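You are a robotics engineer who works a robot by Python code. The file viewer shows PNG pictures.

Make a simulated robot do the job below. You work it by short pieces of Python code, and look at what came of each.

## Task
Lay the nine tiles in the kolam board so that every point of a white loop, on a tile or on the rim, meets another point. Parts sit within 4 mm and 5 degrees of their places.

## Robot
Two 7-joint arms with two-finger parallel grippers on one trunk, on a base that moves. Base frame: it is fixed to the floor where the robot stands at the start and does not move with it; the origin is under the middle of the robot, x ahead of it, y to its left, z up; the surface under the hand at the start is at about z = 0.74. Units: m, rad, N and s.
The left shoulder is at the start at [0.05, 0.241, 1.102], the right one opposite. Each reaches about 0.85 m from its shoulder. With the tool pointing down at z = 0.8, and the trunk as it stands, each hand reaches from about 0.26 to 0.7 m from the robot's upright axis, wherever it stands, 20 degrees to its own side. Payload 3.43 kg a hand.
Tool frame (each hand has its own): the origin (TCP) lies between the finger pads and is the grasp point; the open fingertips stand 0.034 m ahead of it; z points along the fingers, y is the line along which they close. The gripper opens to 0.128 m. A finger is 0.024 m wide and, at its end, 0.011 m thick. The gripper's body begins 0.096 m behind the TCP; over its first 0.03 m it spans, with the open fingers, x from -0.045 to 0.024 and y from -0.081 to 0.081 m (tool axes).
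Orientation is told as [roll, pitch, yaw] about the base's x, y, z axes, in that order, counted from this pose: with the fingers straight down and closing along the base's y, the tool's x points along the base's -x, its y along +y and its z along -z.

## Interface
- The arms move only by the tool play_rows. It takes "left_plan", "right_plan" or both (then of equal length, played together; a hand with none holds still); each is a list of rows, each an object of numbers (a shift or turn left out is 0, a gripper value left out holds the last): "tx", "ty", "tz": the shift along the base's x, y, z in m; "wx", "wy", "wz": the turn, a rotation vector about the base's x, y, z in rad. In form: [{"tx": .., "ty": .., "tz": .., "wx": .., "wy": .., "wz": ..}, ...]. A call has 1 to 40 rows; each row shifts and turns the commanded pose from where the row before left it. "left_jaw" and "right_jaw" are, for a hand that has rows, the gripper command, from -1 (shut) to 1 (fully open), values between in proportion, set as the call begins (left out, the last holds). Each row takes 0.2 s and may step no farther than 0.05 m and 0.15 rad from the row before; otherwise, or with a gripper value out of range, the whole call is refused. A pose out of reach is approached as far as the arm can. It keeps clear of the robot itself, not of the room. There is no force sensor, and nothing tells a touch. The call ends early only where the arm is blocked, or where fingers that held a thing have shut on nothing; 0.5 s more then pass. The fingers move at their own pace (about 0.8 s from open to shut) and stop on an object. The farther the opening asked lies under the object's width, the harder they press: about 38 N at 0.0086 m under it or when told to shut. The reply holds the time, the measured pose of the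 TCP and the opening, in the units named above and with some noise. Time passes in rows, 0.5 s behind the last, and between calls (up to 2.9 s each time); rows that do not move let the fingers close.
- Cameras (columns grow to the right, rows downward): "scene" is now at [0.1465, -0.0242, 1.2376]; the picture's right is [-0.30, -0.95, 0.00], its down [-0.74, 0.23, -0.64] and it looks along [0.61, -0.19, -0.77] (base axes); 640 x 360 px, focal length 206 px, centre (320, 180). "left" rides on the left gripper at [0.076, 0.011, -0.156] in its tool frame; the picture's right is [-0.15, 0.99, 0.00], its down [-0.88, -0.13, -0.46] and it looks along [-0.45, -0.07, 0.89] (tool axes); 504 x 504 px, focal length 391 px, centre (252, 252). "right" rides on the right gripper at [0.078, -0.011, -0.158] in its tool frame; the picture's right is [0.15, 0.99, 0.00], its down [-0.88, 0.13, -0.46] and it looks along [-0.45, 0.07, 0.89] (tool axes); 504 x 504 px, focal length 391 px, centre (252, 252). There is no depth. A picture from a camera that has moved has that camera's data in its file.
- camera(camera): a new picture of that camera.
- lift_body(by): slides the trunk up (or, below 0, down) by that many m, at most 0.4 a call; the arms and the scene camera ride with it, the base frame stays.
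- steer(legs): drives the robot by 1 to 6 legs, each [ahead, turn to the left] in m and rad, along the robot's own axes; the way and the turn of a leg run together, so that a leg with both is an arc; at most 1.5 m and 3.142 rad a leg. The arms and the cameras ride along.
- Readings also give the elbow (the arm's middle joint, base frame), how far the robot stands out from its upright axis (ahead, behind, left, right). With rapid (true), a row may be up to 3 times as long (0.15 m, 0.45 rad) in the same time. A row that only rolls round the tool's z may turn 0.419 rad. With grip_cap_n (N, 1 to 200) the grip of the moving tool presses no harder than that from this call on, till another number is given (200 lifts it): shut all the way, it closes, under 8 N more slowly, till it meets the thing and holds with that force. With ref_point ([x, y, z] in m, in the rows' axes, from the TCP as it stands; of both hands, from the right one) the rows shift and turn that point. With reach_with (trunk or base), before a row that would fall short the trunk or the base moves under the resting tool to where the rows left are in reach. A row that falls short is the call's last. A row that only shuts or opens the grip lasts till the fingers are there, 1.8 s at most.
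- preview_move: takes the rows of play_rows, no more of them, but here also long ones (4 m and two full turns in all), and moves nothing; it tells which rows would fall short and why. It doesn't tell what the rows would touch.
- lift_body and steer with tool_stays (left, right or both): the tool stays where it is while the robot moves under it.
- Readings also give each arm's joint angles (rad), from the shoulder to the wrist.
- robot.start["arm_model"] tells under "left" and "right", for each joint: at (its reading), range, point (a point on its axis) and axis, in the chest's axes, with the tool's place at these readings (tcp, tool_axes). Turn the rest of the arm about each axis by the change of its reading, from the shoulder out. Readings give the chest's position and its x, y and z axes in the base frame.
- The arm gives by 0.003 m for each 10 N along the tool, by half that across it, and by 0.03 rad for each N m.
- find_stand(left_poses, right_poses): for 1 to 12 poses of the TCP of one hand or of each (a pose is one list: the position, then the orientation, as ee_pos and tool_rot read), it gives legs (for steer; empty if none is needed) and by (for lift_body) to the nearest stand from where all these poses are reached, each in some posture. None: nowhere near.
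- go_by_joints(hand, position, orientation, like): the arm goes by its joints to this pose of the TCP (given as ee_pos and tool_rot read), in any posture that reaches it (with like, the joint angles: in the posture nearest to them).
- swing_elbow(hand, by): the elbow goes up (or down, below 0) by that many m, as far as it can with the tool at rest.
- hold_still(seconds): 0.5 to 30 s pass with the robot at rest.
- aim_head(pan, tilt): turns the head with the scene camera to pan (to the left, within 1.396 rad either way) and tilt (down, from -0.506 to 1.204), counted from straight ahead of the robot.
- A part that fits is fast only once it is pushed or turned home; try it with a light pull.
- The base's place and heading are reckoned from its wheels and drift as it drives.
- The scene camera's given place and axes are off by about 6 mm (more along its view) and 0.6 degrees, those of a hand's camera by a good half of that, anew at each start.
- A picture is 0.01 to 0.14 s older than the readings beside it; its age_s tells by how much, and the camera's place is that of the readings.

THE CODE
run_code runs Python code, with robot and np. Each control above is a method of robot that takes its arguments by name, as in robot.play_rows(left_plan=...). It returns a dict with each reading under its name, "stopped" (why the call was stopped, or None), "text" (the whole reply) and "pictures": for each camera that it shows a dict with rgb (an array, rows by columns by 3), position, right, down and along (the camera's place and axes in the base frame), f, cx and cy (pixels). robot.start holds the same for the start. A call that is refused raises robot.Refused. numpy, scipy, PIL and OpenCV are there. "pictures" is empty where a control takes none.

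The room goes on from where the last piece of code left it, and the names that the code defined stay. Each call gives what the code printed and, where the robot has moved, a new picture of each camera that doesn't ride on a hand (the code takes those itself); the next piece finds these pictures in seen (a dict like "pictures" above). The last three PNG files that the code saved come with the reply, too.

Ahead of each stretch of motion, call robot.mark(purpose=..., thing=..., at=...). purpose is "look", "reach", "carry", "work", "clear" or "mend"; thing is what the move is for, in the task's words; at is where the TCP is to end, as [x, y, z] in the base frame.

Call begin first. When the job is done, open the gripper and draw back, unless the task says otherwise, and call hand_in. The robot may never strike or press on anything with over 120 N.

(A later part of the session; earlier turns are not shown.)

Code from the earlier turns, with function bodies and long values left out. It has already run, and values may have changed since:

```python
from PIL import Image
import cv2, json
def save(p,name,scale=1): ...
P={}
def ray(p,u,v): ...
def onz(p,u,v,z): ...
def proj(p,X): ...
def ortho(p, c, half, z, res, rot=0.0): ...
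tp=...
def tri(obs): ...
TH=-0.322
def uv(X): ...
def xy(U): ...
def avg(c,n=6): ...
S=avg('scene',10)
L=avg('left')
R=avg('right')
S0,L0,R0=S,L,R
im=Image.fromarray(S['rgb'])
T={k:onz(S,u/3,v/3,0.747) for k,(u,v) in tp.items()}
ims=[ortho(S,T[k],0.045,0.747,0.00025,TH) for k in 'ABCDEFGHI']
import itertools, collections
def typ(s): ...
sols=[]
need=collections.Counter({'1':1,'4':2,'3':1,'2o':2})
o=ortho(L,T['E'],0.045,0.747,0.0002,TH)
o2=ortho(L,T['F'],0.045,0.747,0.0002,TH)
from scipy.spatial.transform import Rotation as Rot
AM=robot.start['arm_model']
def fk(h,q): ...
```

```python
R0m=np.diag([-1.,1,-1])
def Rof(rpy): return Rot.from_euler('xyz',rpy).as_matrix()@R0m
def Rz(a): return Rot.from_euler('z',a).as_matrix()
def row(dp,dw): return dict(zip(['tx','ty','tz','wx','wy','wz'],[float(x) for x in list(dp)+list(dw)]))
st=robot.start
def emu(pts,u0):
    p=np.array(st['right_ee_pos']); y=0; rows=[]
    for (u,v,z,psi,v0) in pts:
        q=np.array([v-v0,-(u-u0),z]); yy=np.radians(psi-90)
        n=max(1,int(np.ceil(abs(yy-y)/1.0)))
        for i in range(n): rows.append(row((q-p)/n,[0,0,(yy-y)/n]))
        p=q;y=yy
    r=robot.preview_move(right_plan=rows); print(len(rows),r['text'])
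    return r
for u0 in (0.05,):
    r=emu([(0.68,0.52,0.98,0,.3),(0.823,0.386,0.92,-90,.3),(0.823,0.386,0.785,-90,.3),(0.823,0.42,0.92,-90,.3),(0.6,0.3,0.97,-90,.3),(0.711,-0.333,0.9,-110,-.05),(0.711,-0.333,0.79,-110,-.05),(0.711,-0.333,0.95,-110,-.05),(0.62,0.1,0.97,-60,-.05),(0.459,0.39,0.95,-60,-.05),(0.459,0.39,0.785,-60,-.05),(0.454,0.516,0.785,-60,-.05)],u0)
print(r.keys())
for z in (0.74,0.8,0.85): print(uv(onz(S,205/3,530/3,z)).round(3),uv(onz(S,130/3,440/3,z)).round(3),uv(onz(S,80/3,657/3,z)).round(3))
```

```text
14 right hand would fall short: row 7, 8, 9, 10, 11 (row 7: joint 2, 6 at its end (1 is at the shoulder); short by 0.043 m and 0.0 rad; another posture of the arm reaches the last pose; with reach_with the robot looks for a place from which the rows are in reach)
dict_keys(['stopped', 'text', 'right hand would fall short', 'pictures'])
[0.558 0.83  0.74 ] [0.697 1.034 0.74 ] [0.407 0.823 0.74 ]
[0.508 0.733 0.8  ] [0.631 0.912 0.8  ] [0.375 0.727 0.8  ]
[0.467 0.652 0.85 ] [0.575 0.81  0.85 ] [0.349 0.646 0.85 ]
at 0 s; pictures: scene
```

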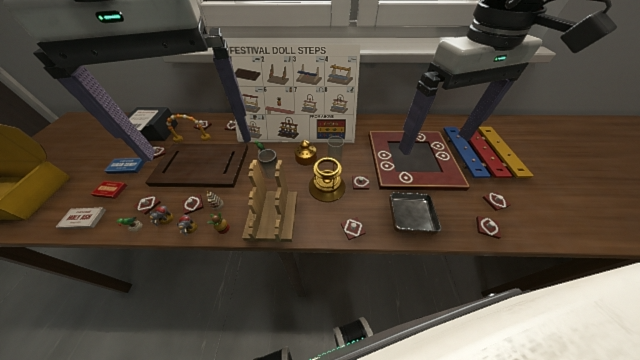

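```python
def rod(a,t):
    K=np.array([[0,-a[2],a[1]],[a[2],0,-a[0]],[-a[1],a[0],0]]); return np.eye(3)+np.sin(t)*K+(1-np.cos(t))*K@K
AX={h:[np.array(a)/np.linalg.norm(a) for a in AM[h]['axis']] for h in AM}
PT={h:[np.array(a) for a in AM[h]['point']] for h in AM}
def fk(h,q):
    m=AM[h]; Rm=np.eye(3); t=np.zeros(3); pts=[]; axs=[]
    for i in range(7):
        a=AX[h][i]; p=PT[h][i]
        pts.append(Rm@p+t); axs.append(Rm@a)
        Ri=rod(a,q[i]-m['at'][i])
        t=Rm@(p-Ri@p)+t; Rm=Rm@Ri
    return Rm@np.array(m['tcp'])+t, Rm@np.array(m['tool_axes']).T, pts, axs
def ik(h,p,Rt,q0,it=60,opt=True):
    q=np.array(q0,float); lo,hi=np.array(AM[h]['range']).T
    for k in range(it):
        x,Rm,pts,axs=fk(h,q)
        e=np.r_[p-x,0.3*Rot.from_matrix(Rt@Rm.T).as_rotvec()]
        J=np.array([np.r_[np.cross(a,x-pp),0.3*a] for a,pp in zip(axs,pts)]).T
        Ji=J.T@np.linalg.inv(J@J.T+1e-4*np.eye(6))
        g=(np.exp(-(q-lo)/0.15)-np.exp(-(hi-q)/0.15))*0.15*(opt and k<it-8)
        dq=Ji@e+(np.eye(7)-Ji@J)@g
        dq*=min(1,0.3/max(1e-9,abs(dq).max()))
        q=np.clip(q+dq,lo,hi)
    return q,np.linalg.norm(e),min((q-lo).min(),(hi-q).min()),pts[3]
def sim(pts,u0,q=None,zc=1.1025):
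    q=np.array(AM['right']['at']) if q is None else q
    p,Rm,_,_=fk('right',q); y=Rot.from_matrix(Rm@R0m).as_euler('xyz')[2]
    for (u,v,z,psi,v0) in pts:
        t=np.array([v-v0,-(u-u0),z-zc]); yy=np.radians(psi-90)
        for s in np.linspace(0,1,7)[1:]:
            q,e,mg,el=ik('right',p+(t-p)*s,Rz(y+(yy-y)*s)@R0m,q,25)
        p=t;y=yy
        print((u,v,z,psi,v0),q.round(2),round(e,4),round(mg,2),el.round(2))
    return q
q=sim([(0.68,0.52,0.98,0,.3),(0.823,0.386,0.92,-90,.3),(0.823,0.386,0.785,-90,.3),(0.823,0.42,0.92,-90,.3),(0.66,0.3,0.95,-90,.3),(0.711,-0.333,0.9,-110,-.2),(0.711,-0.333,0.79,-110,-.2),(0.615,-0.235,0.79,-110,-.2),(0.711,-0.333,0.79,-110,-.05),(0.711,-0.333,0.95,-110,-.05),(0.62,0.1,0.95,-60,-.05),(0.459,0.39,0.95,-60,-.05),(0.459,0.39,0.785,-60,-.05),(0.454,0.516,0.785,-60,-.05)],0.05)
```

```text
(0.68, 0.52, 0.98, 0, 0.3) [ 0.75  2.18 -0.89  1.67 -1.15  1.49 -1.94] 0.0 0.39 [-0.05 -0.5   0.13]
(0.823, 0.386, 0.92, -90, 0.3) [ 0.81  2.14 -1.35  1.14 -1.02  1.36 -1.01] 0.0 0.43 [-0.06 -0.51  0.11]
(0.823, 0.386, 0.785, -90, 0.3) [ 0.94  1.97 -1.73  1.11 -0.96  1.05 -1.04] 0.0 0.6 [-0.03 -0.53  0.06]
(0.823, 0.42, 0.92, -90, 0.3) [ 0.77  2.08 -1.25  1.11 -1.06  1.38 -0.95] 0.0 0.49 [-0.04 -0.52  0.1 ]
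(0.66, 0.3, 0.95, -90, 0.3) [ 1.6   2.57 -1.29  1.93 -1.49  1.85 -0.69] 0.028 0.0 [-0.2  -0.43 -0.  ]
(0.711, -0.333, 0.9, -110, -0.2) [ 1.89  2.57 -1.29  1.6  -1.88  1.98 -0.86] 0.0788 0.0 [-0.19 -0.43 -0.07]
(0.711, -0.333, 0.79, -110, -0.2) [ 2.04  2.57 -1.53  1.62 -2.01  1.78 -0.89] 0.1387 0.0 [-0.17 -0.43 -0.11]
(0.615, -0.235, 0.79, -110, -0.2) [ 0.44  2.45 -1.96  2.08 -0.59  0.33 -0.96] 0.0 0.12 [-0.05 -0.45  0.2 ]
(0.711, -0.333, 0.79, -110, -0.05) [ 1.11  2.49 -2.46  1.1  -0.47  0.92 -1.65] 0.0 0.07 [-0.17 -0.44  0.09]
(0.711, -0.333, 0.95, -110, -0.05) [ 0.66  2.51 -2.44  1.09 -0.05  1.17 -1.86] 0.0 0.05 [-0.11 -0.43  0.18]
(0.62, 0.1, 0.95, -60, -0.05) [-0.97  2.57 -1.61  2.14  1.05  1.25 -2.67] 0.2084 0.0 [ 0.25 -0.43  0.14]
(0.459, 0.39, 0.95, -60, -0.05) [-0.5   2.23  0.32  1.7  -1.01  1.27 -0.21] 0.0 0.34 [ 0.16 -0.48  0.16]
(0.459, 0.39, 0.785, -60, -0.05) [-0.92  2.21  0.35  1.7  -1.2   0.89 -0.12] 0.0 0.23 [ 0.21 -0.49  0.1 ]
(0.454, 0.516, 0.785, -60, -0.05) [-1.15  2.57  0.4   1.07 -0.7   0.98 -0.49] 0.0481 0.0 [ 0.3  -0.4   0.09]
at 0 s; pictures: none, as the robot has not moved
```

```python
import time
t0=time.time()
qs=np.array([0.2,2.0,-0.4,1.5,-1.1,1.3,-1.5])
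for z in (0.785,0.95):
    print('z',z,' cols x_r:',np.arange(-0.2,0.71,0.1).round(1))
    for y in np.arange(0.0,-0.86,-0.08):
        line=''
        for x in np.arange(-0.2,0.71,0.1):
            yaw=np.arctan2(y+0.241,x-0.05)-1.8
            q,e,mg,el=ik('right',np.array([x,y,z-1.1025]),Rz(yaw)@R0m,qs,45)
            line+=' %5.2f'%mg if e<0.002 else '     .'
        print('%5.2f'%y,line)
print(time.time()-t0)
```

```text
z 0.785  cols x_r: [-0.2 -0.1  0.   0.1  0.2  0.3  0.4  0.5  0.6  0.7]
 0.00      .     .     .     .     .     .     .     .     .     .
-0.08      .     .     .     .     .     .     .     .     .     .
-0.16      .     .     .     .     .  0.00     .     .     .     .
-0.24   0.13     .     .     .     .  0.13  0.11     .     .     .
-0.32   0.13     .     .     .     .  0.17  0.23  0.05     .     .
-0.40      .  0.02     .     .  0.02  0.29  0.35  0.09     .     .
-0.48      .     .  0.11  0.11  0.24  0.48  0.42  0.08     .     .
-0.56   0.06  0.07  0.14  0.25  0.41  0.63  0.41     .     .     .
-0.64   0.13  0.16  0.23  0.35  0.50  0.71  0.24     .     .     .
-0.72   0.21  0.30  0.38  0.49  0.65  0.77     .     .     .     .
-0.80      .  0.32  0.60  0.72  0.69     .     .     .     .     .
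z 0.95  cols x_r: [-0.2 -0.1  0.   0.1  0.2  0.3  0.4  0.5  0.6  0.7]
 0.00      .     .     .     .     .     .     .     .     .     .
-0.08      .     .     .     .     .     .     .     .     .     .
-0.16   0.18     .     .     .     .  0.16  0.09     .     .     .
-0.24      .     .     .     .     .  0.13  0.24  0.09     .     .
-0.32      .     .     .     .     .  0.17  0.34  0.19     .     .
-0.40      .  0.03     .     .  0.02  0.29  0.41  0.26     .     .
-0.48      .     .     .  0.05  0.24  0.40  0.45  0.30     .     .
-0.56   0.09     .     .  0.07  0.24  0.41  0.48  0.30     .     .
-0.64   0.08     .     .  0.10  0.29  0.46  0.51  0.00     .     .
-0.72   0.10  0.05  0.10  0.24  0.41  0.57  0.25     .     .     .
-0.80      .  0.36  0.38  0.49  0.52     .     .     .     .     .
3.871957540512085
at 0 s; pictures: none, as the robot has not moved
```

```python
g=(255*(S['rgb']/255.)**0.55).astype(np.uint8)
Image.fromarray(g).crop((200,230,560,360)).resize((1800,650),Image.BICUBIC).save('c1.png')
g=(255*(L['rgb']/255.)**0.55).astype(np.uint8)
g2=(255*(R['rgb']/255.)**0.55).astype(np.uint8)
Image.fromarray(np.vstack([g[:150],g2[:150]])).resize((1512,900),Image.BICUBIC).save('c2.png')
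```

```text
at 0 s; pictures: c1.png, c2.png
```

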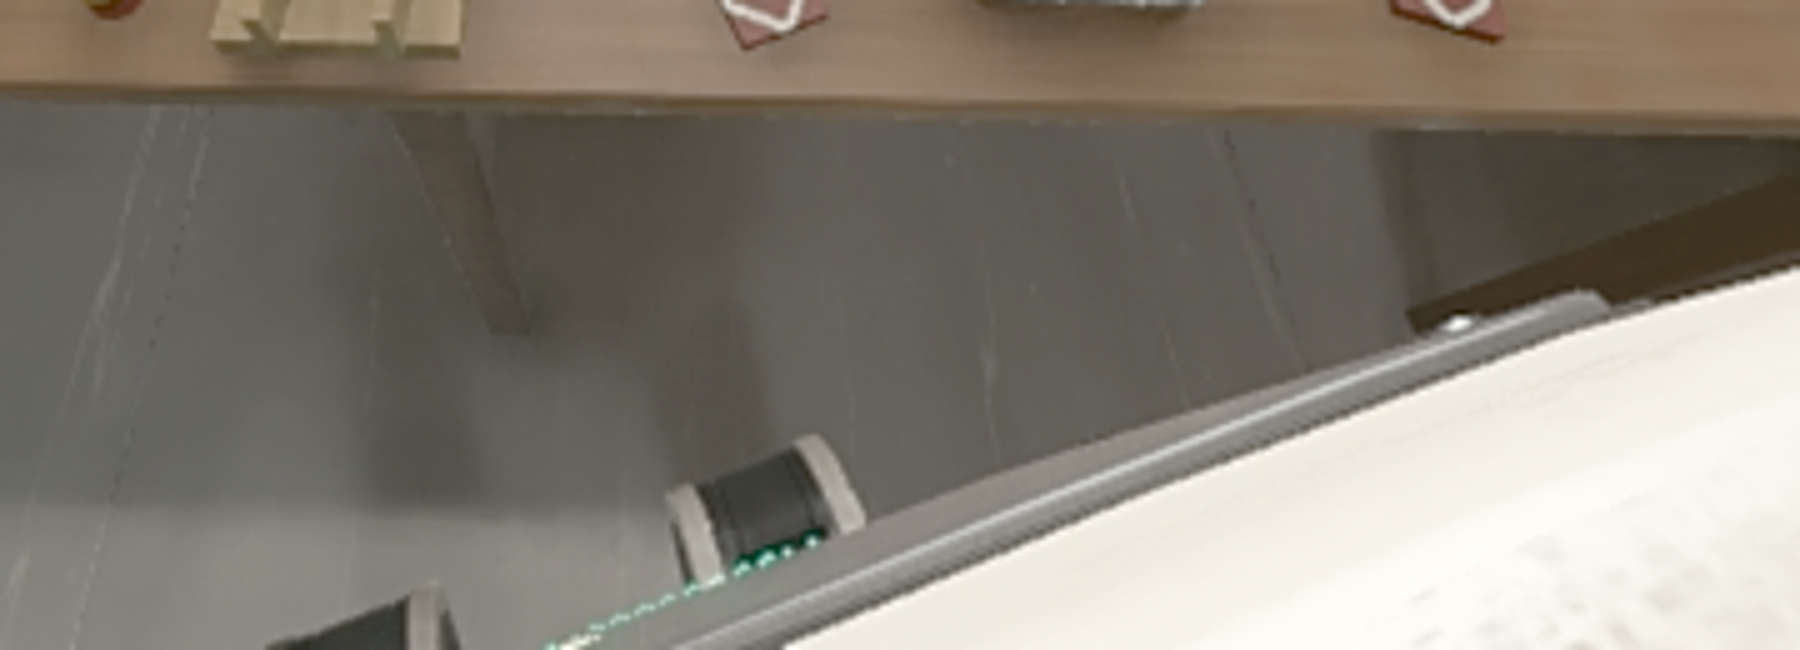

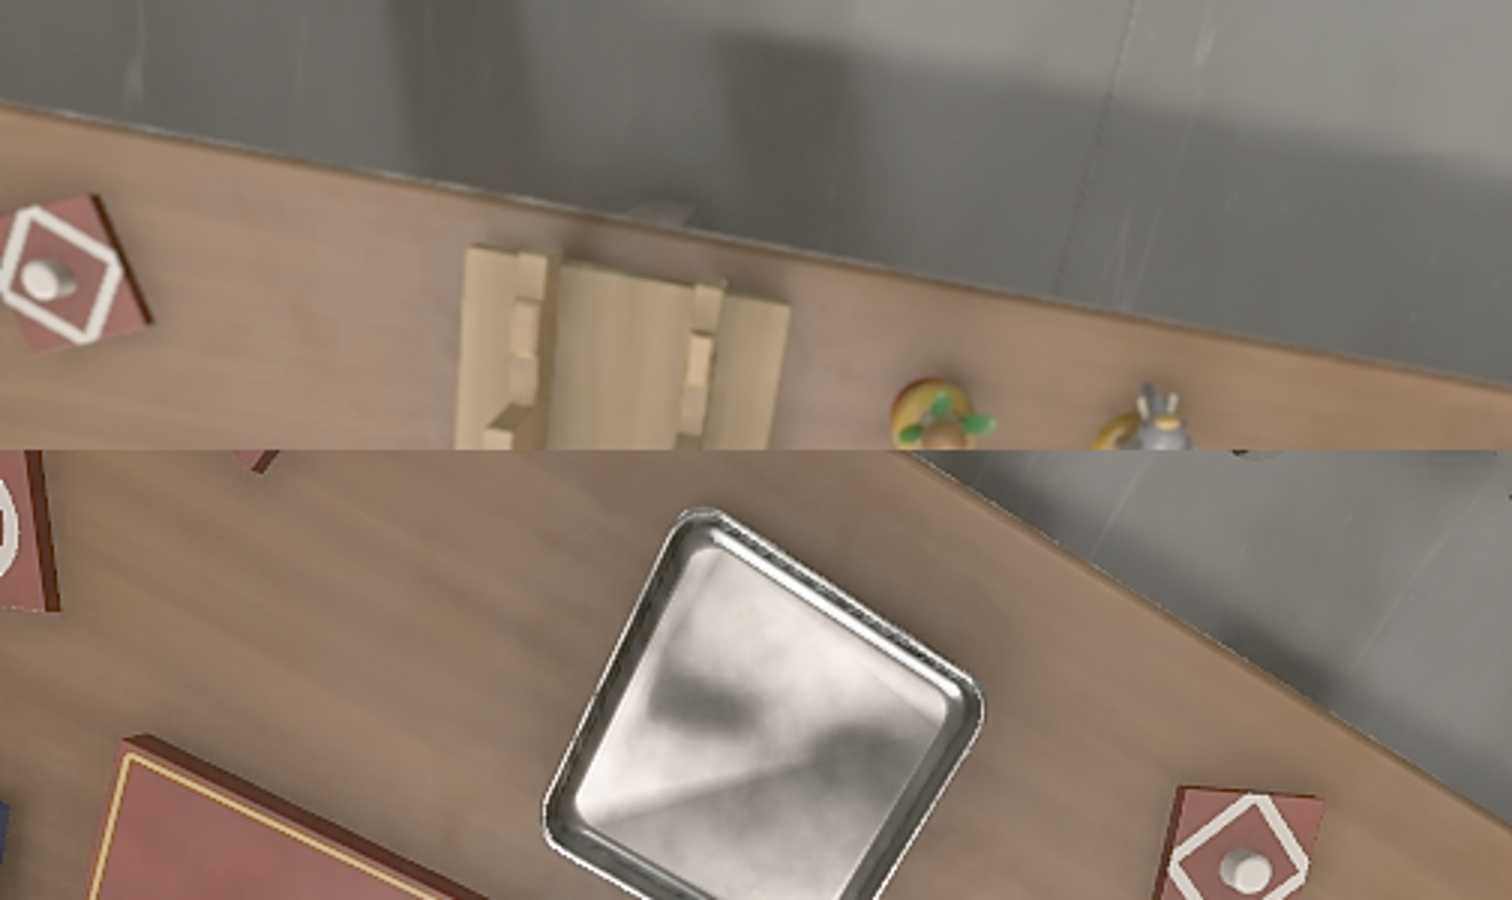

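```python
robot.mark(purpose='reach',thing='far tile beside the card',at=[0.903,0.103,0.785])
r=robot.steer(legs=[[0,0.82]])
print(r['text'])
save(r['pictures']['scene'],'s.png',3) if r['pictures'] else None
```

```text
t: 2.7
left_ee_pos: [0.2364, 0.3714, 1.0548]
left_tool_rot: [-0.002, 0.0, 0.82]
left_grip_width: 0.1281
left_joint angles: [1.796, 0.384, -1.257, 1.585, -1.34, 1.958, -1.861]
left_elbow: [-0.0187, 0.4768, 1.1746]
right_ee_pos: [0.5058, 0.054, 0.993]
right_tool_rot: [-0.003, 0.0, 0.818]
right_grip_width: 0.1282
right_joint angles: [-0.382, 2.155, 0.525, 1.977, -1.045, 1.428, -2.51]
right_elbow: [0.451, -0.2422, 1.2645]
trunk travel left (down, up): [-0.273, 0.128]
robot x, y, heading: [-0.0019, 0.0002, 0.816]
stands out: [0.478, 0.28, 0.406, 0.569]
chest position: [-0.0012, -0.0003, 1.1025]
chest axes: [[0.6826, 0.7308, 0.0], [-0.7308, 0.6826, 0.0], [0.0, 0.0, 1.0]]
head pan, tilt: [-0.305, 0.881]
at 3 s; pictures: scene
```

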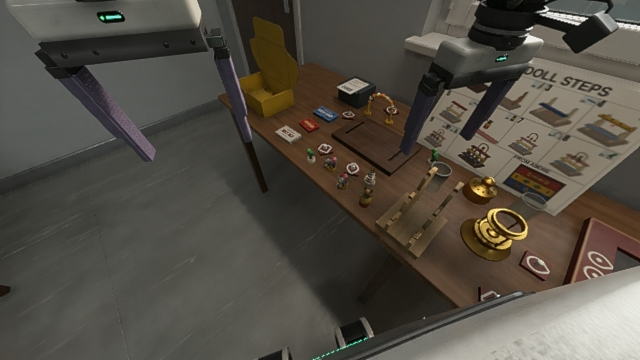

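```python
S1=avg('scene',8); R1=avg('right',4)
save(S1,'s.png',3); save(R1,'r.png',2)
ims=[ortho(S1,T[k],0.05,0.747,0.0003,TH) for k in 'EFGHI']; ims2=[ortho(R1,T[k],0.05,0.747,0.0003,TH) for k in 'EFGHI']
Image.fromarray(np.vstack([np.hstack(ims),np.hstack(ims2)])).save('c3.png')
```

```text
at 3 s; pictures: s.png, r.png, c3.png
```

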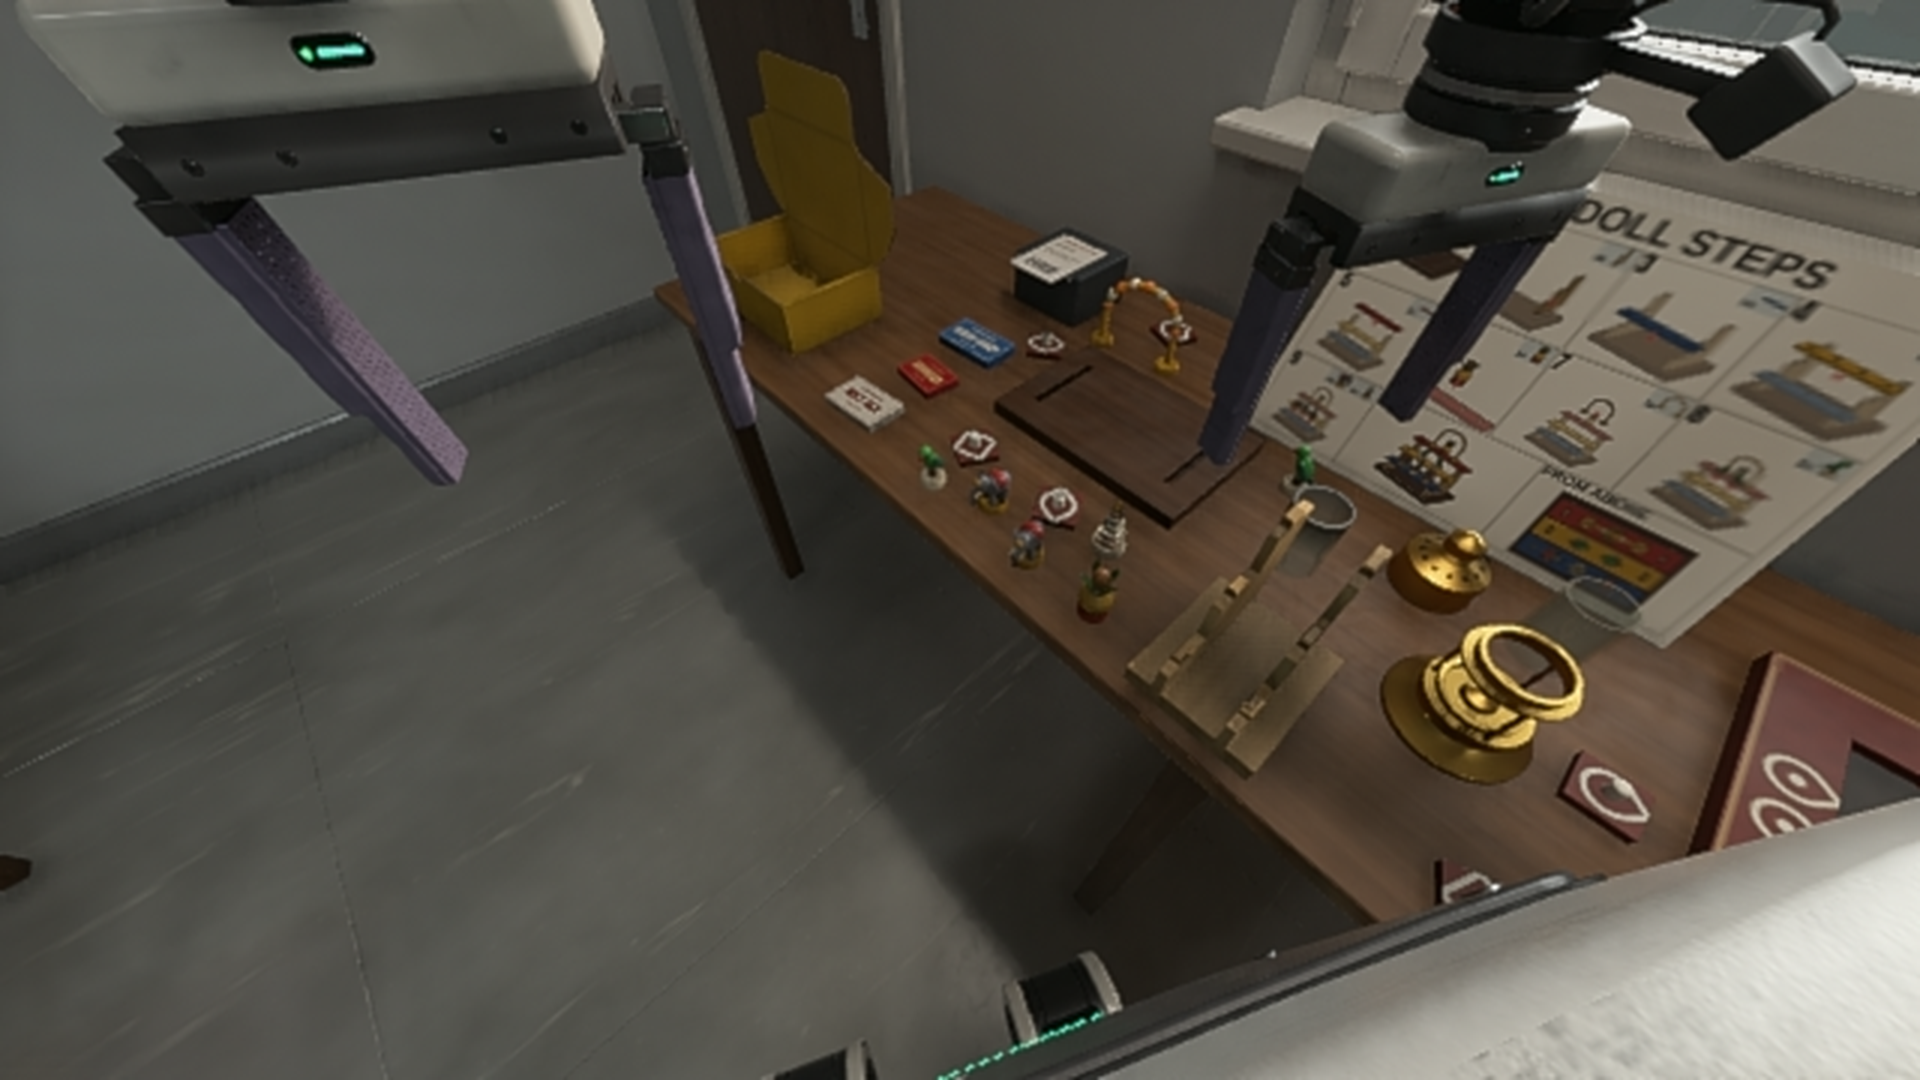

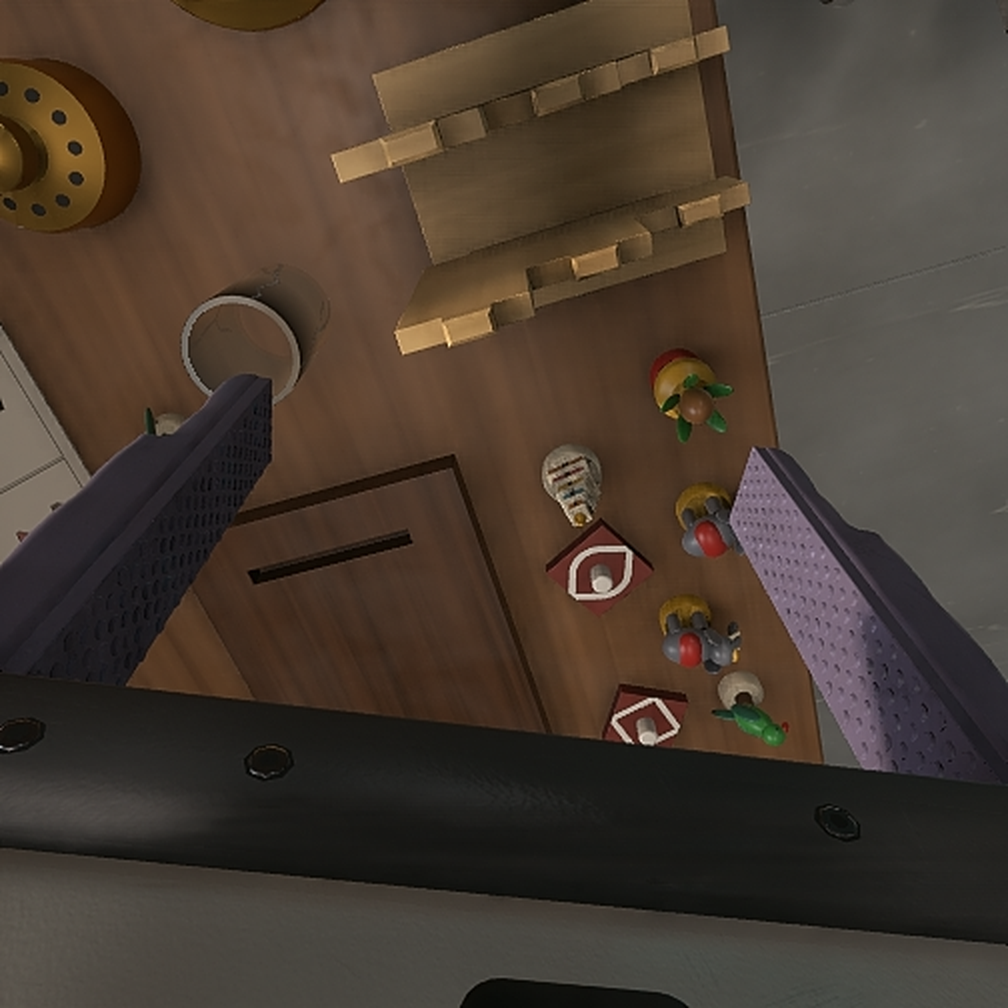

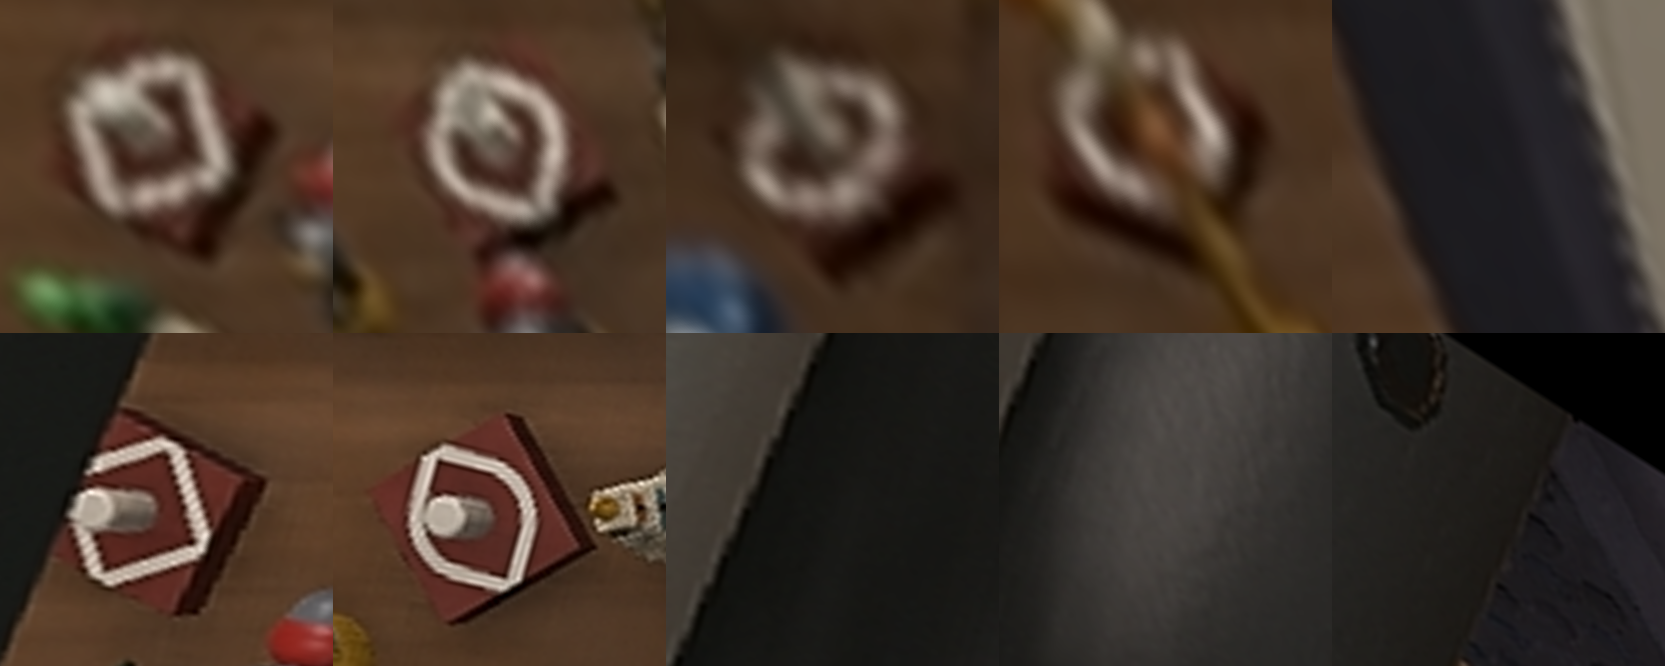

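```python
r=robot.steer(legs=[[0.25,0.35]])
print(r['text'])
S2=avg('scene',8); R2=avg('right',4)
save(S2,'s.png',3); save(R2,'r.png',2)
ims=[ortho(S2,T[k],0.05,0.747,0.0003,TH) for k in 'EFGHI']; ims2=[ortho(R2,T[k],0.05,0.747,0.0003,TH) for k in 'EFGHI']
Image.fromarray(np.vstack([np.hstack(ims),np.hstack(ims2)])).save('c3.png')
```

```text
t: 4.8
left_ee_pos: [0.232, 0.6408, 1.0547]
left_tool_rot: [0.0, -0.001, 1.166]
left_grip_width: 0.1281
left_joint angles: [1.796, 0.382, -1.257, 1.585, -1.34, 1.958, -1.861]
left_elbow: [-0.0436, 0.6533, 1.1741]
right_ee_pos: [0.5933, 0.4325, 0.9936]
right_tool_rot: [0.001, -0.001, 1.168]
right_grip_width: 0.1282
right_joint angles: [-0.382, 2.154, 0.525, 1.976, -1.045, 1.429, -2.512]
right_elbow: [0.6445, 0.1369, 1.2637]
trunk travel left (down, up): [-0.273, 0.128]
robot x, y, heading: [0.1346, 0.2096, 1.165]
stands out: [0.479, 0.28, 0.406, 0.569]
chest position: [0.1381, 0.2103, 1.1016]
chest axes: [[0.3917, 0.9201, -0.0002], [-0.9201, 0.3917, -0.0001], [0.0, 0.0002, 1.0]]
head pan, tilt: [-0.305, 0.881]
at 5 s; pictures: scene, s.png, r.png, c3.png
```

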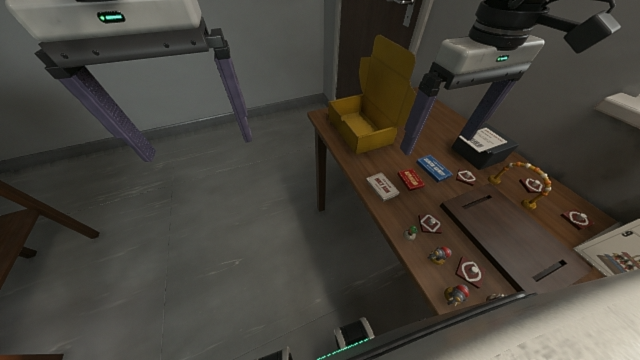

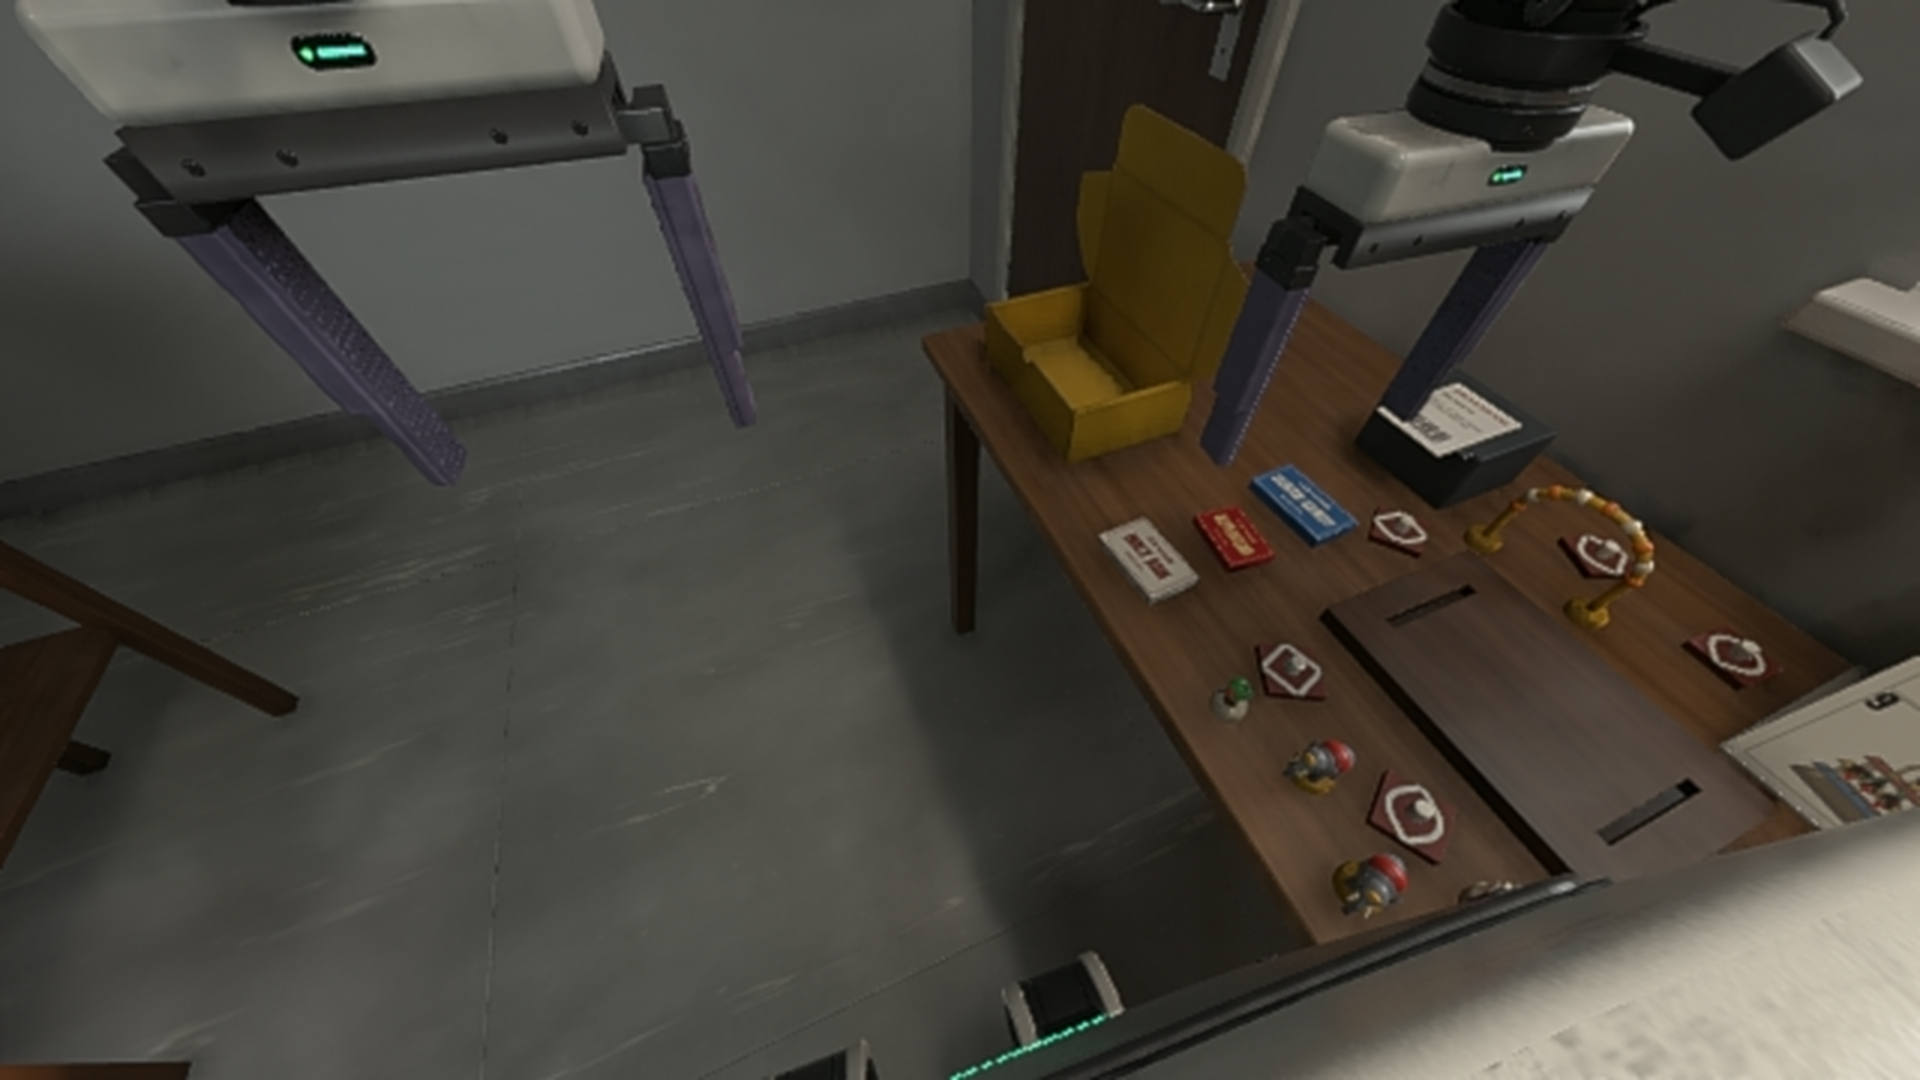

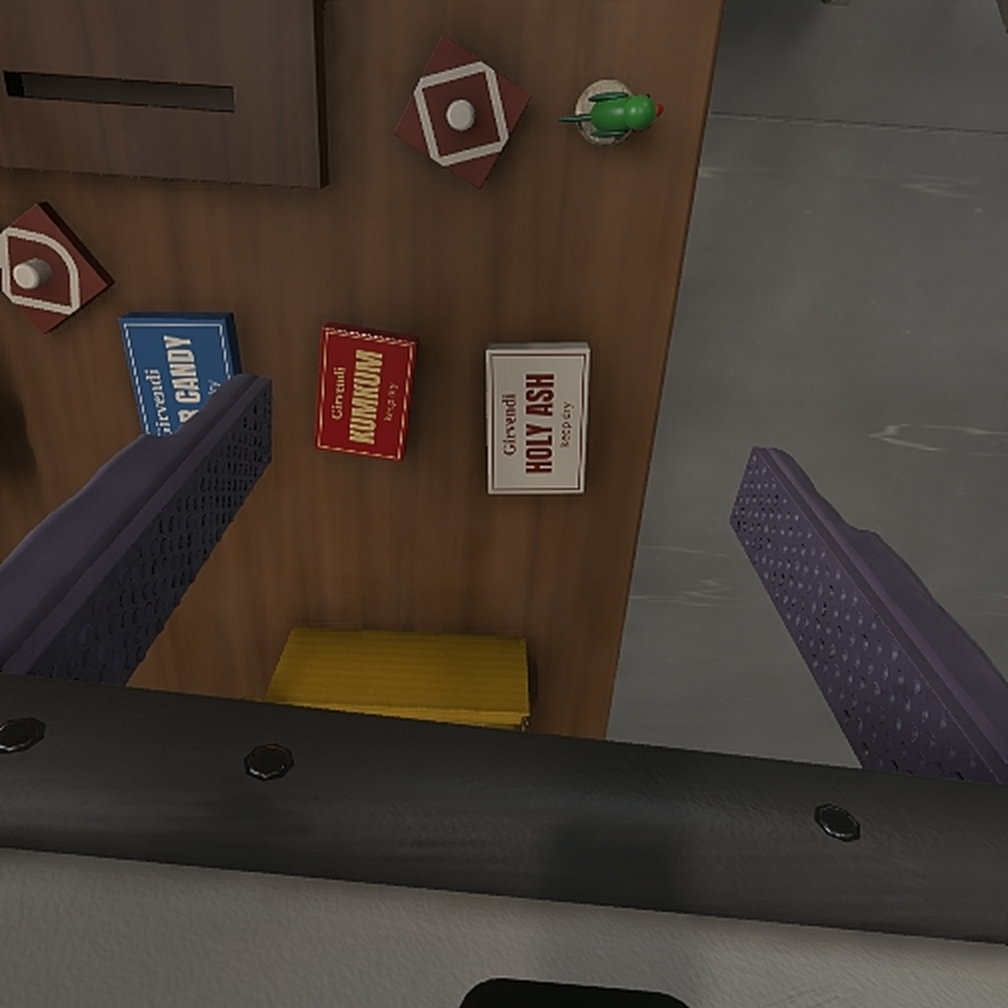

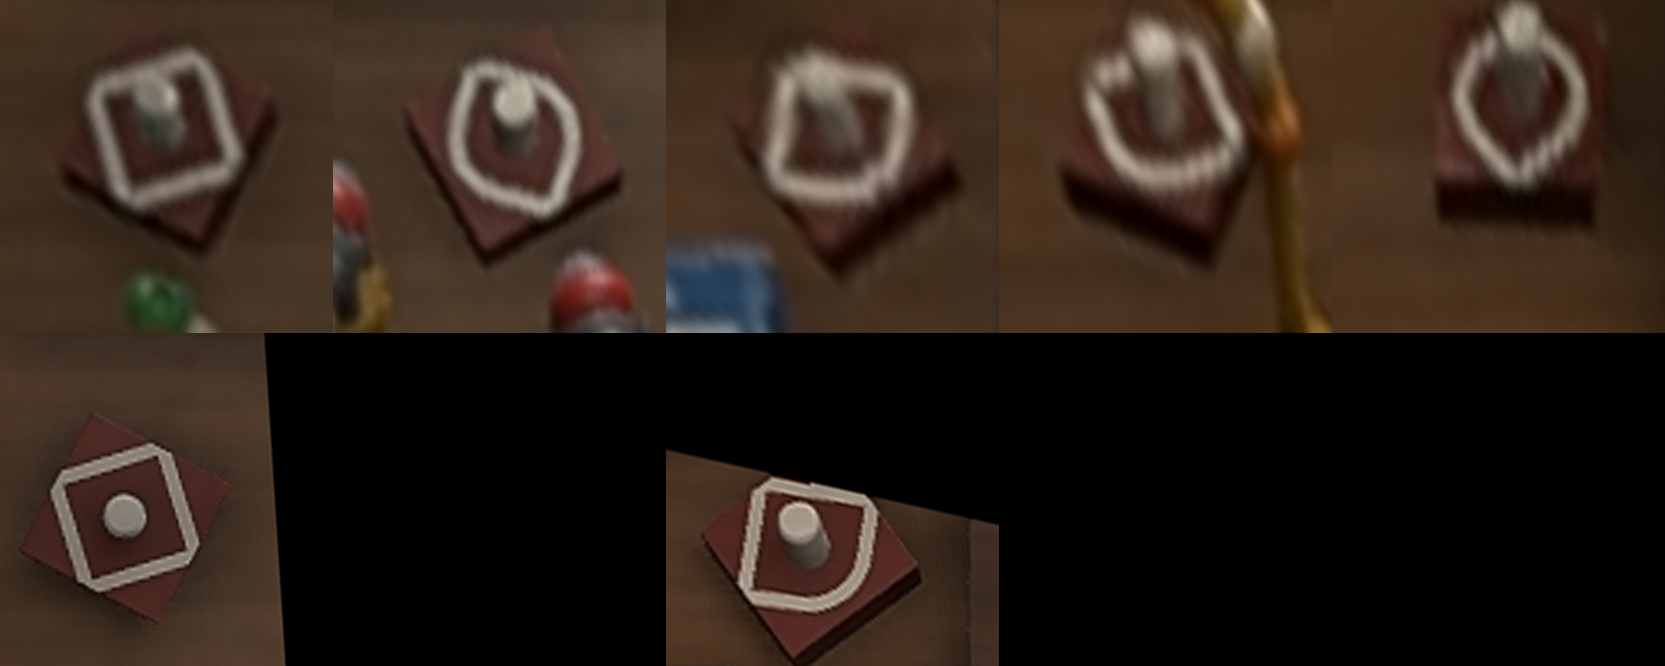

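```python
def s3(p,u,v): return (p,u/3,v/3)
for n,o in {'sill top':[s3(S1,1215,120),s3(S2,1812,293),s3(S0,487,168)],'sill bot':[s3(S1,1213,143),s3(S2,1783,325),s3(S0,497,187)],
 'arch':[s3(S0,555,349),s3(S2,1612,508)],'boxtop':[s3(S1,1080,287),s3(S2,1480,485),s3(S0,457,372)],'boxtop2':[s3(S1,1128,256),s3(S2,1556,437),s3(S0,502,321)],
 'cardbot':[s3(S0,712,425),s3(S2,1720,748)],'archL':[s3(S0,535,415),s3(S2,1484,540)],'archR':[s3(S0,618,410),s3(S2,1587,614)],
 'knobE':[(R1,324,368),(R2,230.5,58)],'knobF':[(R1,301,291),s3(S2,1424,808)],'tower':[(R1,290,260),s3(S0,622,574)],'ele1':[(R1,355,270),s3(S2,1392,868)],'ele2':[(R1,345,325),s3(S2,1340,752)],'frameL':[(R1,200,172),s3(S1,1308,503)]}.items():
    X,e=tri(o); print(n,uv(X).round(3),e)
print('chair',uv(onz(S2,290/3,705/3,0)),uv(onz(S2,115/3,630/3,0.45)),uv(onz(S2,185/3,1065/3,0.85)))
for z in (0.8,0.82,0.84,0.86): print(uv(onz(S2,1919/3,655/3,z)).round(3))
print({k:uv(T[k]).round(3) for k in T})
for C in ['2o','3']:
  for Hh in ['3','2a']:
    for I in ['1','2o']:
        c=collections.Counter(['1','4',C,'2o','4','2o','3',Hh,I])
        print(C,Hh,I,[[[typ(s) for s in row] for row in g] for g,cnt in sols if cnt==c])
```

```text
sill top [0.89  0.558 0.982] [array([-0.4,  1.2]), array([-2.3,  2.3]), array([-1.4, -3.2])]
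sill bot [0.886 0.553 0.961] [array([-1.1,  0.8]), array([-0.5,  1.2]), array([-0.2, -1.9])]
arch [0.779 0.512 0.824] [array([-0.5, -1.7]), array([-2. ,  1.7])]
boxtop [0.702 0.579 0.832] [array([-0.1,  0.3]), array([ 1.8, -1.6]), array([0.3, 1.5])]
boxtop2 [0.831 0.6   0.824] [array([0. , 0.1]), array([-0.6,  0.5]), array([-0.3, -0.6])]
cardbot [0.72  0.33  0.757] [array([-0.1, -0.8]), array([-1.2,  0.7])]
archL [0.74  0.555 0.753] [array([-0.2, -0.7]), array([-0.8,  0.6])]
archR [0.749 0.455 0.755] [array([-0.1, -0.6]), array([-0.8,  0.6])]
knobE [0.451 0.527 0.754] [array([ 0.8, -0.2]), array([-1.1, -0.1])]
knobF [0.454 0.384 0.778] [array([-0.3,  0.9]), array([-0.1,  0.5])]
tower [0.455 0.319 0.813] [array([-0.8, -1.7]), array([-0.8, -0.1])]
ele1 [0.393 0.364 0.793] [array([-0.4,  0.9]), array([-0.1,  0.6])]
ele2 [0.416 0.435 0.793] [array([-0.8,  2.2]), array([-0.3,  1.2])]
frameL [0.492 0.188 0.897] [array([-2. , -8.3]), array([-1.9, -1.7])]
chair [-1.00932796  1.44686564  0.        ] [-0.87634293  1.29807178  0.45      ] [-0.24613255  0.52059983  0.85      ]
[0.899 0.323 0.8  ]
[0.862 0.326 0.82 ]
[0.826 0.329 0.84 ]
[0.789 0.332 0.86 ]
{'A': array([ 0.545, -0.096,  0.747]), 'B': array([ 0.39 , -0.059,  0.747]), 'C': array([ 0.483, -0.476,  0.747]), 'D': array([ 0.401, -0.412,  0.747]), 'E': array([0.455, 0.514, 0.747]), 'F': array([0.46 , 0.388, 0.747]), 'G': array([0.675, 0.604, 0.747]), 'H': array([0.831, 0.499, 0.747]), 'I': array([0.824, 0.384, 0.747])}
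2o 3 1 [[['1', '2o', '4'], ['3', '2o', '3'], ['4', '2o', '1']]]
2o 3 2o []
2o 2a 1 []
2o 2a 2o [[['1', '2o', '4'], ['2o', '2o', '4'], ['3', '2o', '2a']], [['2a', '2o', '3'], ['4', '2o', '2o'], ['4', '2o', '1']]]
3 3 1 []
3 3 2o []
3 2a 1 [[['1', '1', '3'], ['4', '2o', '3'], ['4', '2o', '2a']], [['1', '1', '4'], ['3', '2o', '4'], ['3', '2o', '2a']], [['1', '2a', '3'], ['4', '3', '2o'], ['4', '2o', '1']], [['1', '1', '3'], ['3', '2o', '4'], ['4', '2o', '2a']], [['2a', '1', '3'], ['4', '2o', '3'], ['4', '2o', '1']], [['2a', '2o', '4'], ['3', '1', '3'], ['4', '2o', '1']], [['1', '2o', '4'], ['3', '1', '3'], ['4', '2o', '2a']], [['1', '2o', '4'], ['3', '2o', '4'], ['3', '1', '2a']], [['2a', '2o', '4'], ['4', '2o', '3'], ['3', '1', '1']], [['1', '2o', '4'], ['2o', '3', '4'], ['3', '2a', '1']], [['2a', '2o', '3'], ['4', '2o', '3'], ['4', '1', '1']], [['2a', '2o', '4'], ['3', '2o', '4'], ['3', '1', '1']]]
3 2a 2o []
at 5 s; pictures: none, as the robot has not moved
```

```python
from scipy.interpolate import PchipInterpolator
from scipy.ndimage import map_coordinates
D=np.radians
def Rtool(psi,tilt=0): # table frame; tilt>0 leans the wrist toward the camera side
    return Rz(D(psi))@Rot.from_euler('y',-D(tilt)).as_matrix()@R0m
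def pose(w): return xy(w[:3]), Rz(TH)@Rtool(w[3],w[4])
def boxpts(a,b,s=0.01):
    g=[np.linspace(a[i],b[i],max(2,int((b[i]-a[i])/s)+1)) for i in range(3)]
    Pp=np.stack(np.meshgrid(*g),-1).reshape(-1,3)
    m=np.any(np.isclose(Pp,a)|np.isclose(Pp,b),1); return Pp[m]
def cyl(u,v,r,z): return np.array([[u+rr*np.cos(a),v+rr*np.sin(a),zz] for zz in np.linspace(0.74,z,8) for a in np.linspace(0,6.28,16) for rr in (r,r/2)])
OB={'card':np.array([[0.722+0.178*t,v,0.74+0.275*t] for t in np.linspace(0,1,50) for v in np.linspace(-0.1,0.335,45)]),
 'sill':boxpts((0.882,-0.75,0.955),(0.94,0.56,0.985)),
 'arch':np.array([[0.75+du,0.507+0.056*np.cos(a),0.785+0.056*np.sin(a)] for a in np.linspace(0,np.pi,20) for du in(-.008,.012)]+[[0.75+du,0.507+s*0.056,z] for s in(-1,1) for z in np.linspace(.74,.785,6) for du in(-.008,.012)]),
 'box':boxpts((0.72,0.59,0.74),(0.87,0.73,0.83)),'frames':boxpts((0.35,0.12,0.74),(0.505,0.2,0.9)),
 'tower':cyl(.452,.318,.014,.82),'ele1':cyl(.385,.36,.025,.797),'ele2':cyl(.408,.435,.025,.797),'parrot':cyl(.385,.52,.02,.8),'lamp':cyl(.53,.014,.045,.83),'glass':cyl(.637,-.016,.027,.835),'bell':cyl(.658,.085,.035,.815),'cup':cyl(.578,.189,.028,.82),'parrot2':cyl(.66,.25,.02,.8)}
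def clear(w,op=0.034):
    Rm=Rtool(w[3],w[4]); p=np.array(w[:3])
    B=[((-.012,-op/2-.016,-.096),(.012,op/2+.016,.034)),((-.045,-.075,-.15),(.024,.075,-.096)),((-.045,-.045,-.28),(.045,.045,-.15)),((.045,-.04,-.22),(.125,.02,-.14))]
    out={}
    for k,Pp in OB.items():
        Q=(Pp-p)@Rm
        out[k]=min(np.linalg.norm(np.maximum(0,np.maximum(np.array(a)-Q,Q-np.array(b))),axis=1).min() for a,b in B)
    return out
def path(ws,v=0.035,wv=0.13,nmin=2):
    W=np.array(ws,float)
    def cost(d): return np.maximum(np.linalg.norm(d[:,:3],axis=1)/v,D(np.linalg.norm(d[:,3:],axis=1))/wv)
    s=np.r_[0,np.cumsum(np.maximum(cost(np.diff(W,axis=0)),1e-3))]
    f=PchipInterpolator(s,W); ss=np.linspace(0,s[-1],400); Wd=f(ss)
    c=np.r_[0,np.cumsum(cost(np.diff(Wd,axis=0))+1e-9)]
    n=max(nmin,int(np.ceil(c[-1]+1)))
    wt=np.ones(n); wt[0]=wt[-1]=0.5
    return f(np.interp(np.r_[0,np.cumsum(wt)]/wt.sum()*c[-1],c,ss))
def rows_of(Wp):
    ps=[pose(w) for w in Wp]
    return [row(b[0]-a[0],Rot.from_matrix(b[1]@a[1].T).as_rotvec()) for a,b in zip(ps[:-1],ps[1:])]
def check(Wp,op=0.034):
    cs=[clear(w,op) for w in Wp]
    return {k:round(min(c[k] for c in cs),3) for k in OB if min(c[k] for c in cs)<0.06}
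def meas(r):
    p=uv(r['right_ee_pos']); M=Rz(-TH)@Rof(r['right_tool_rot'])@R0m
    e=np.degrees(Rot.from_matrix(M).as_euler('xyz'))
    return np.r_[p,e[2],-e[1],e[0]]
for psi in (-30,-45,-60,-75):
    for tl in (12,18,24):
        w=np.r_[np.array([0.82,0.378,0.762])-Rtool(psi,tl)@[0,0,0.024],psi,tl]
        print(psi,tl,check([w]))
Lp=avg('left',2); save(Lp,'l.png',1.5)
rr=robot.camera(camera='right'); print(rr.keys())
print(meas(r))
```

```text
-30 12 {'card': np.float64(0.003), 'sill': np.float64(0.022)}
-30 18 {'card': np.float64(0.013), 'sill': np.float64(0.037), 'arch': np.float64(0.054)}
-30 24 {'card': np.float64(0.024), 'sill': np.float64(0.053), 'arch': np.float64(0.041)}
-45 12 {'card': np.float64(0.009), 'sill': np.float64(0.015), 'arch': np.float64(0.059)}
-45 18 {'card': np.float64(0.022), 'sill': np.float64(0.022), 'arch': np.float64(0.047)}
-45 24 {'card': np.float64(0.031), 'sill': np.float64(0.034), 'arch': np.float64(0.036)}
-60 12 {'card': np.float64(0.017), 'sill': np.float64(0.014), 'arch': np.float64(0.056)}
-60 18 {'card': np.float64(0.03), 'sill': np.float64(0.015), 'arch': np.float64(0.041)}
-60 24 {'card': np.float64(0.038), 'sill': np.float64(0.02), 'arch': np.float64(0.027), 'box': np.float64(0.055)}
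-75 12 {'card': np.float64(0.022), 'sill': np.float64(0.013), 'arch': np.float64(0.056)}
-75 18 {'card': np.float64(0.035), 'sill': np.float64(0.014), 'arch': np.float64(0.042)}
-75 24 {'card': np.float64(0.044), 'sill': np.float64(0.016), 'arch': np.float64(0.028), 'box': np.float64(0.045)}
dict_keys(['stopped', 'text', 'taken', 'pictures'])
[4.25936129e-01 5.98029726e-01 9.93600000e-01 8.53707115e+01
 5.72957795e-02 5.72957795e-02]
at 5 s; pictures: l.png
```

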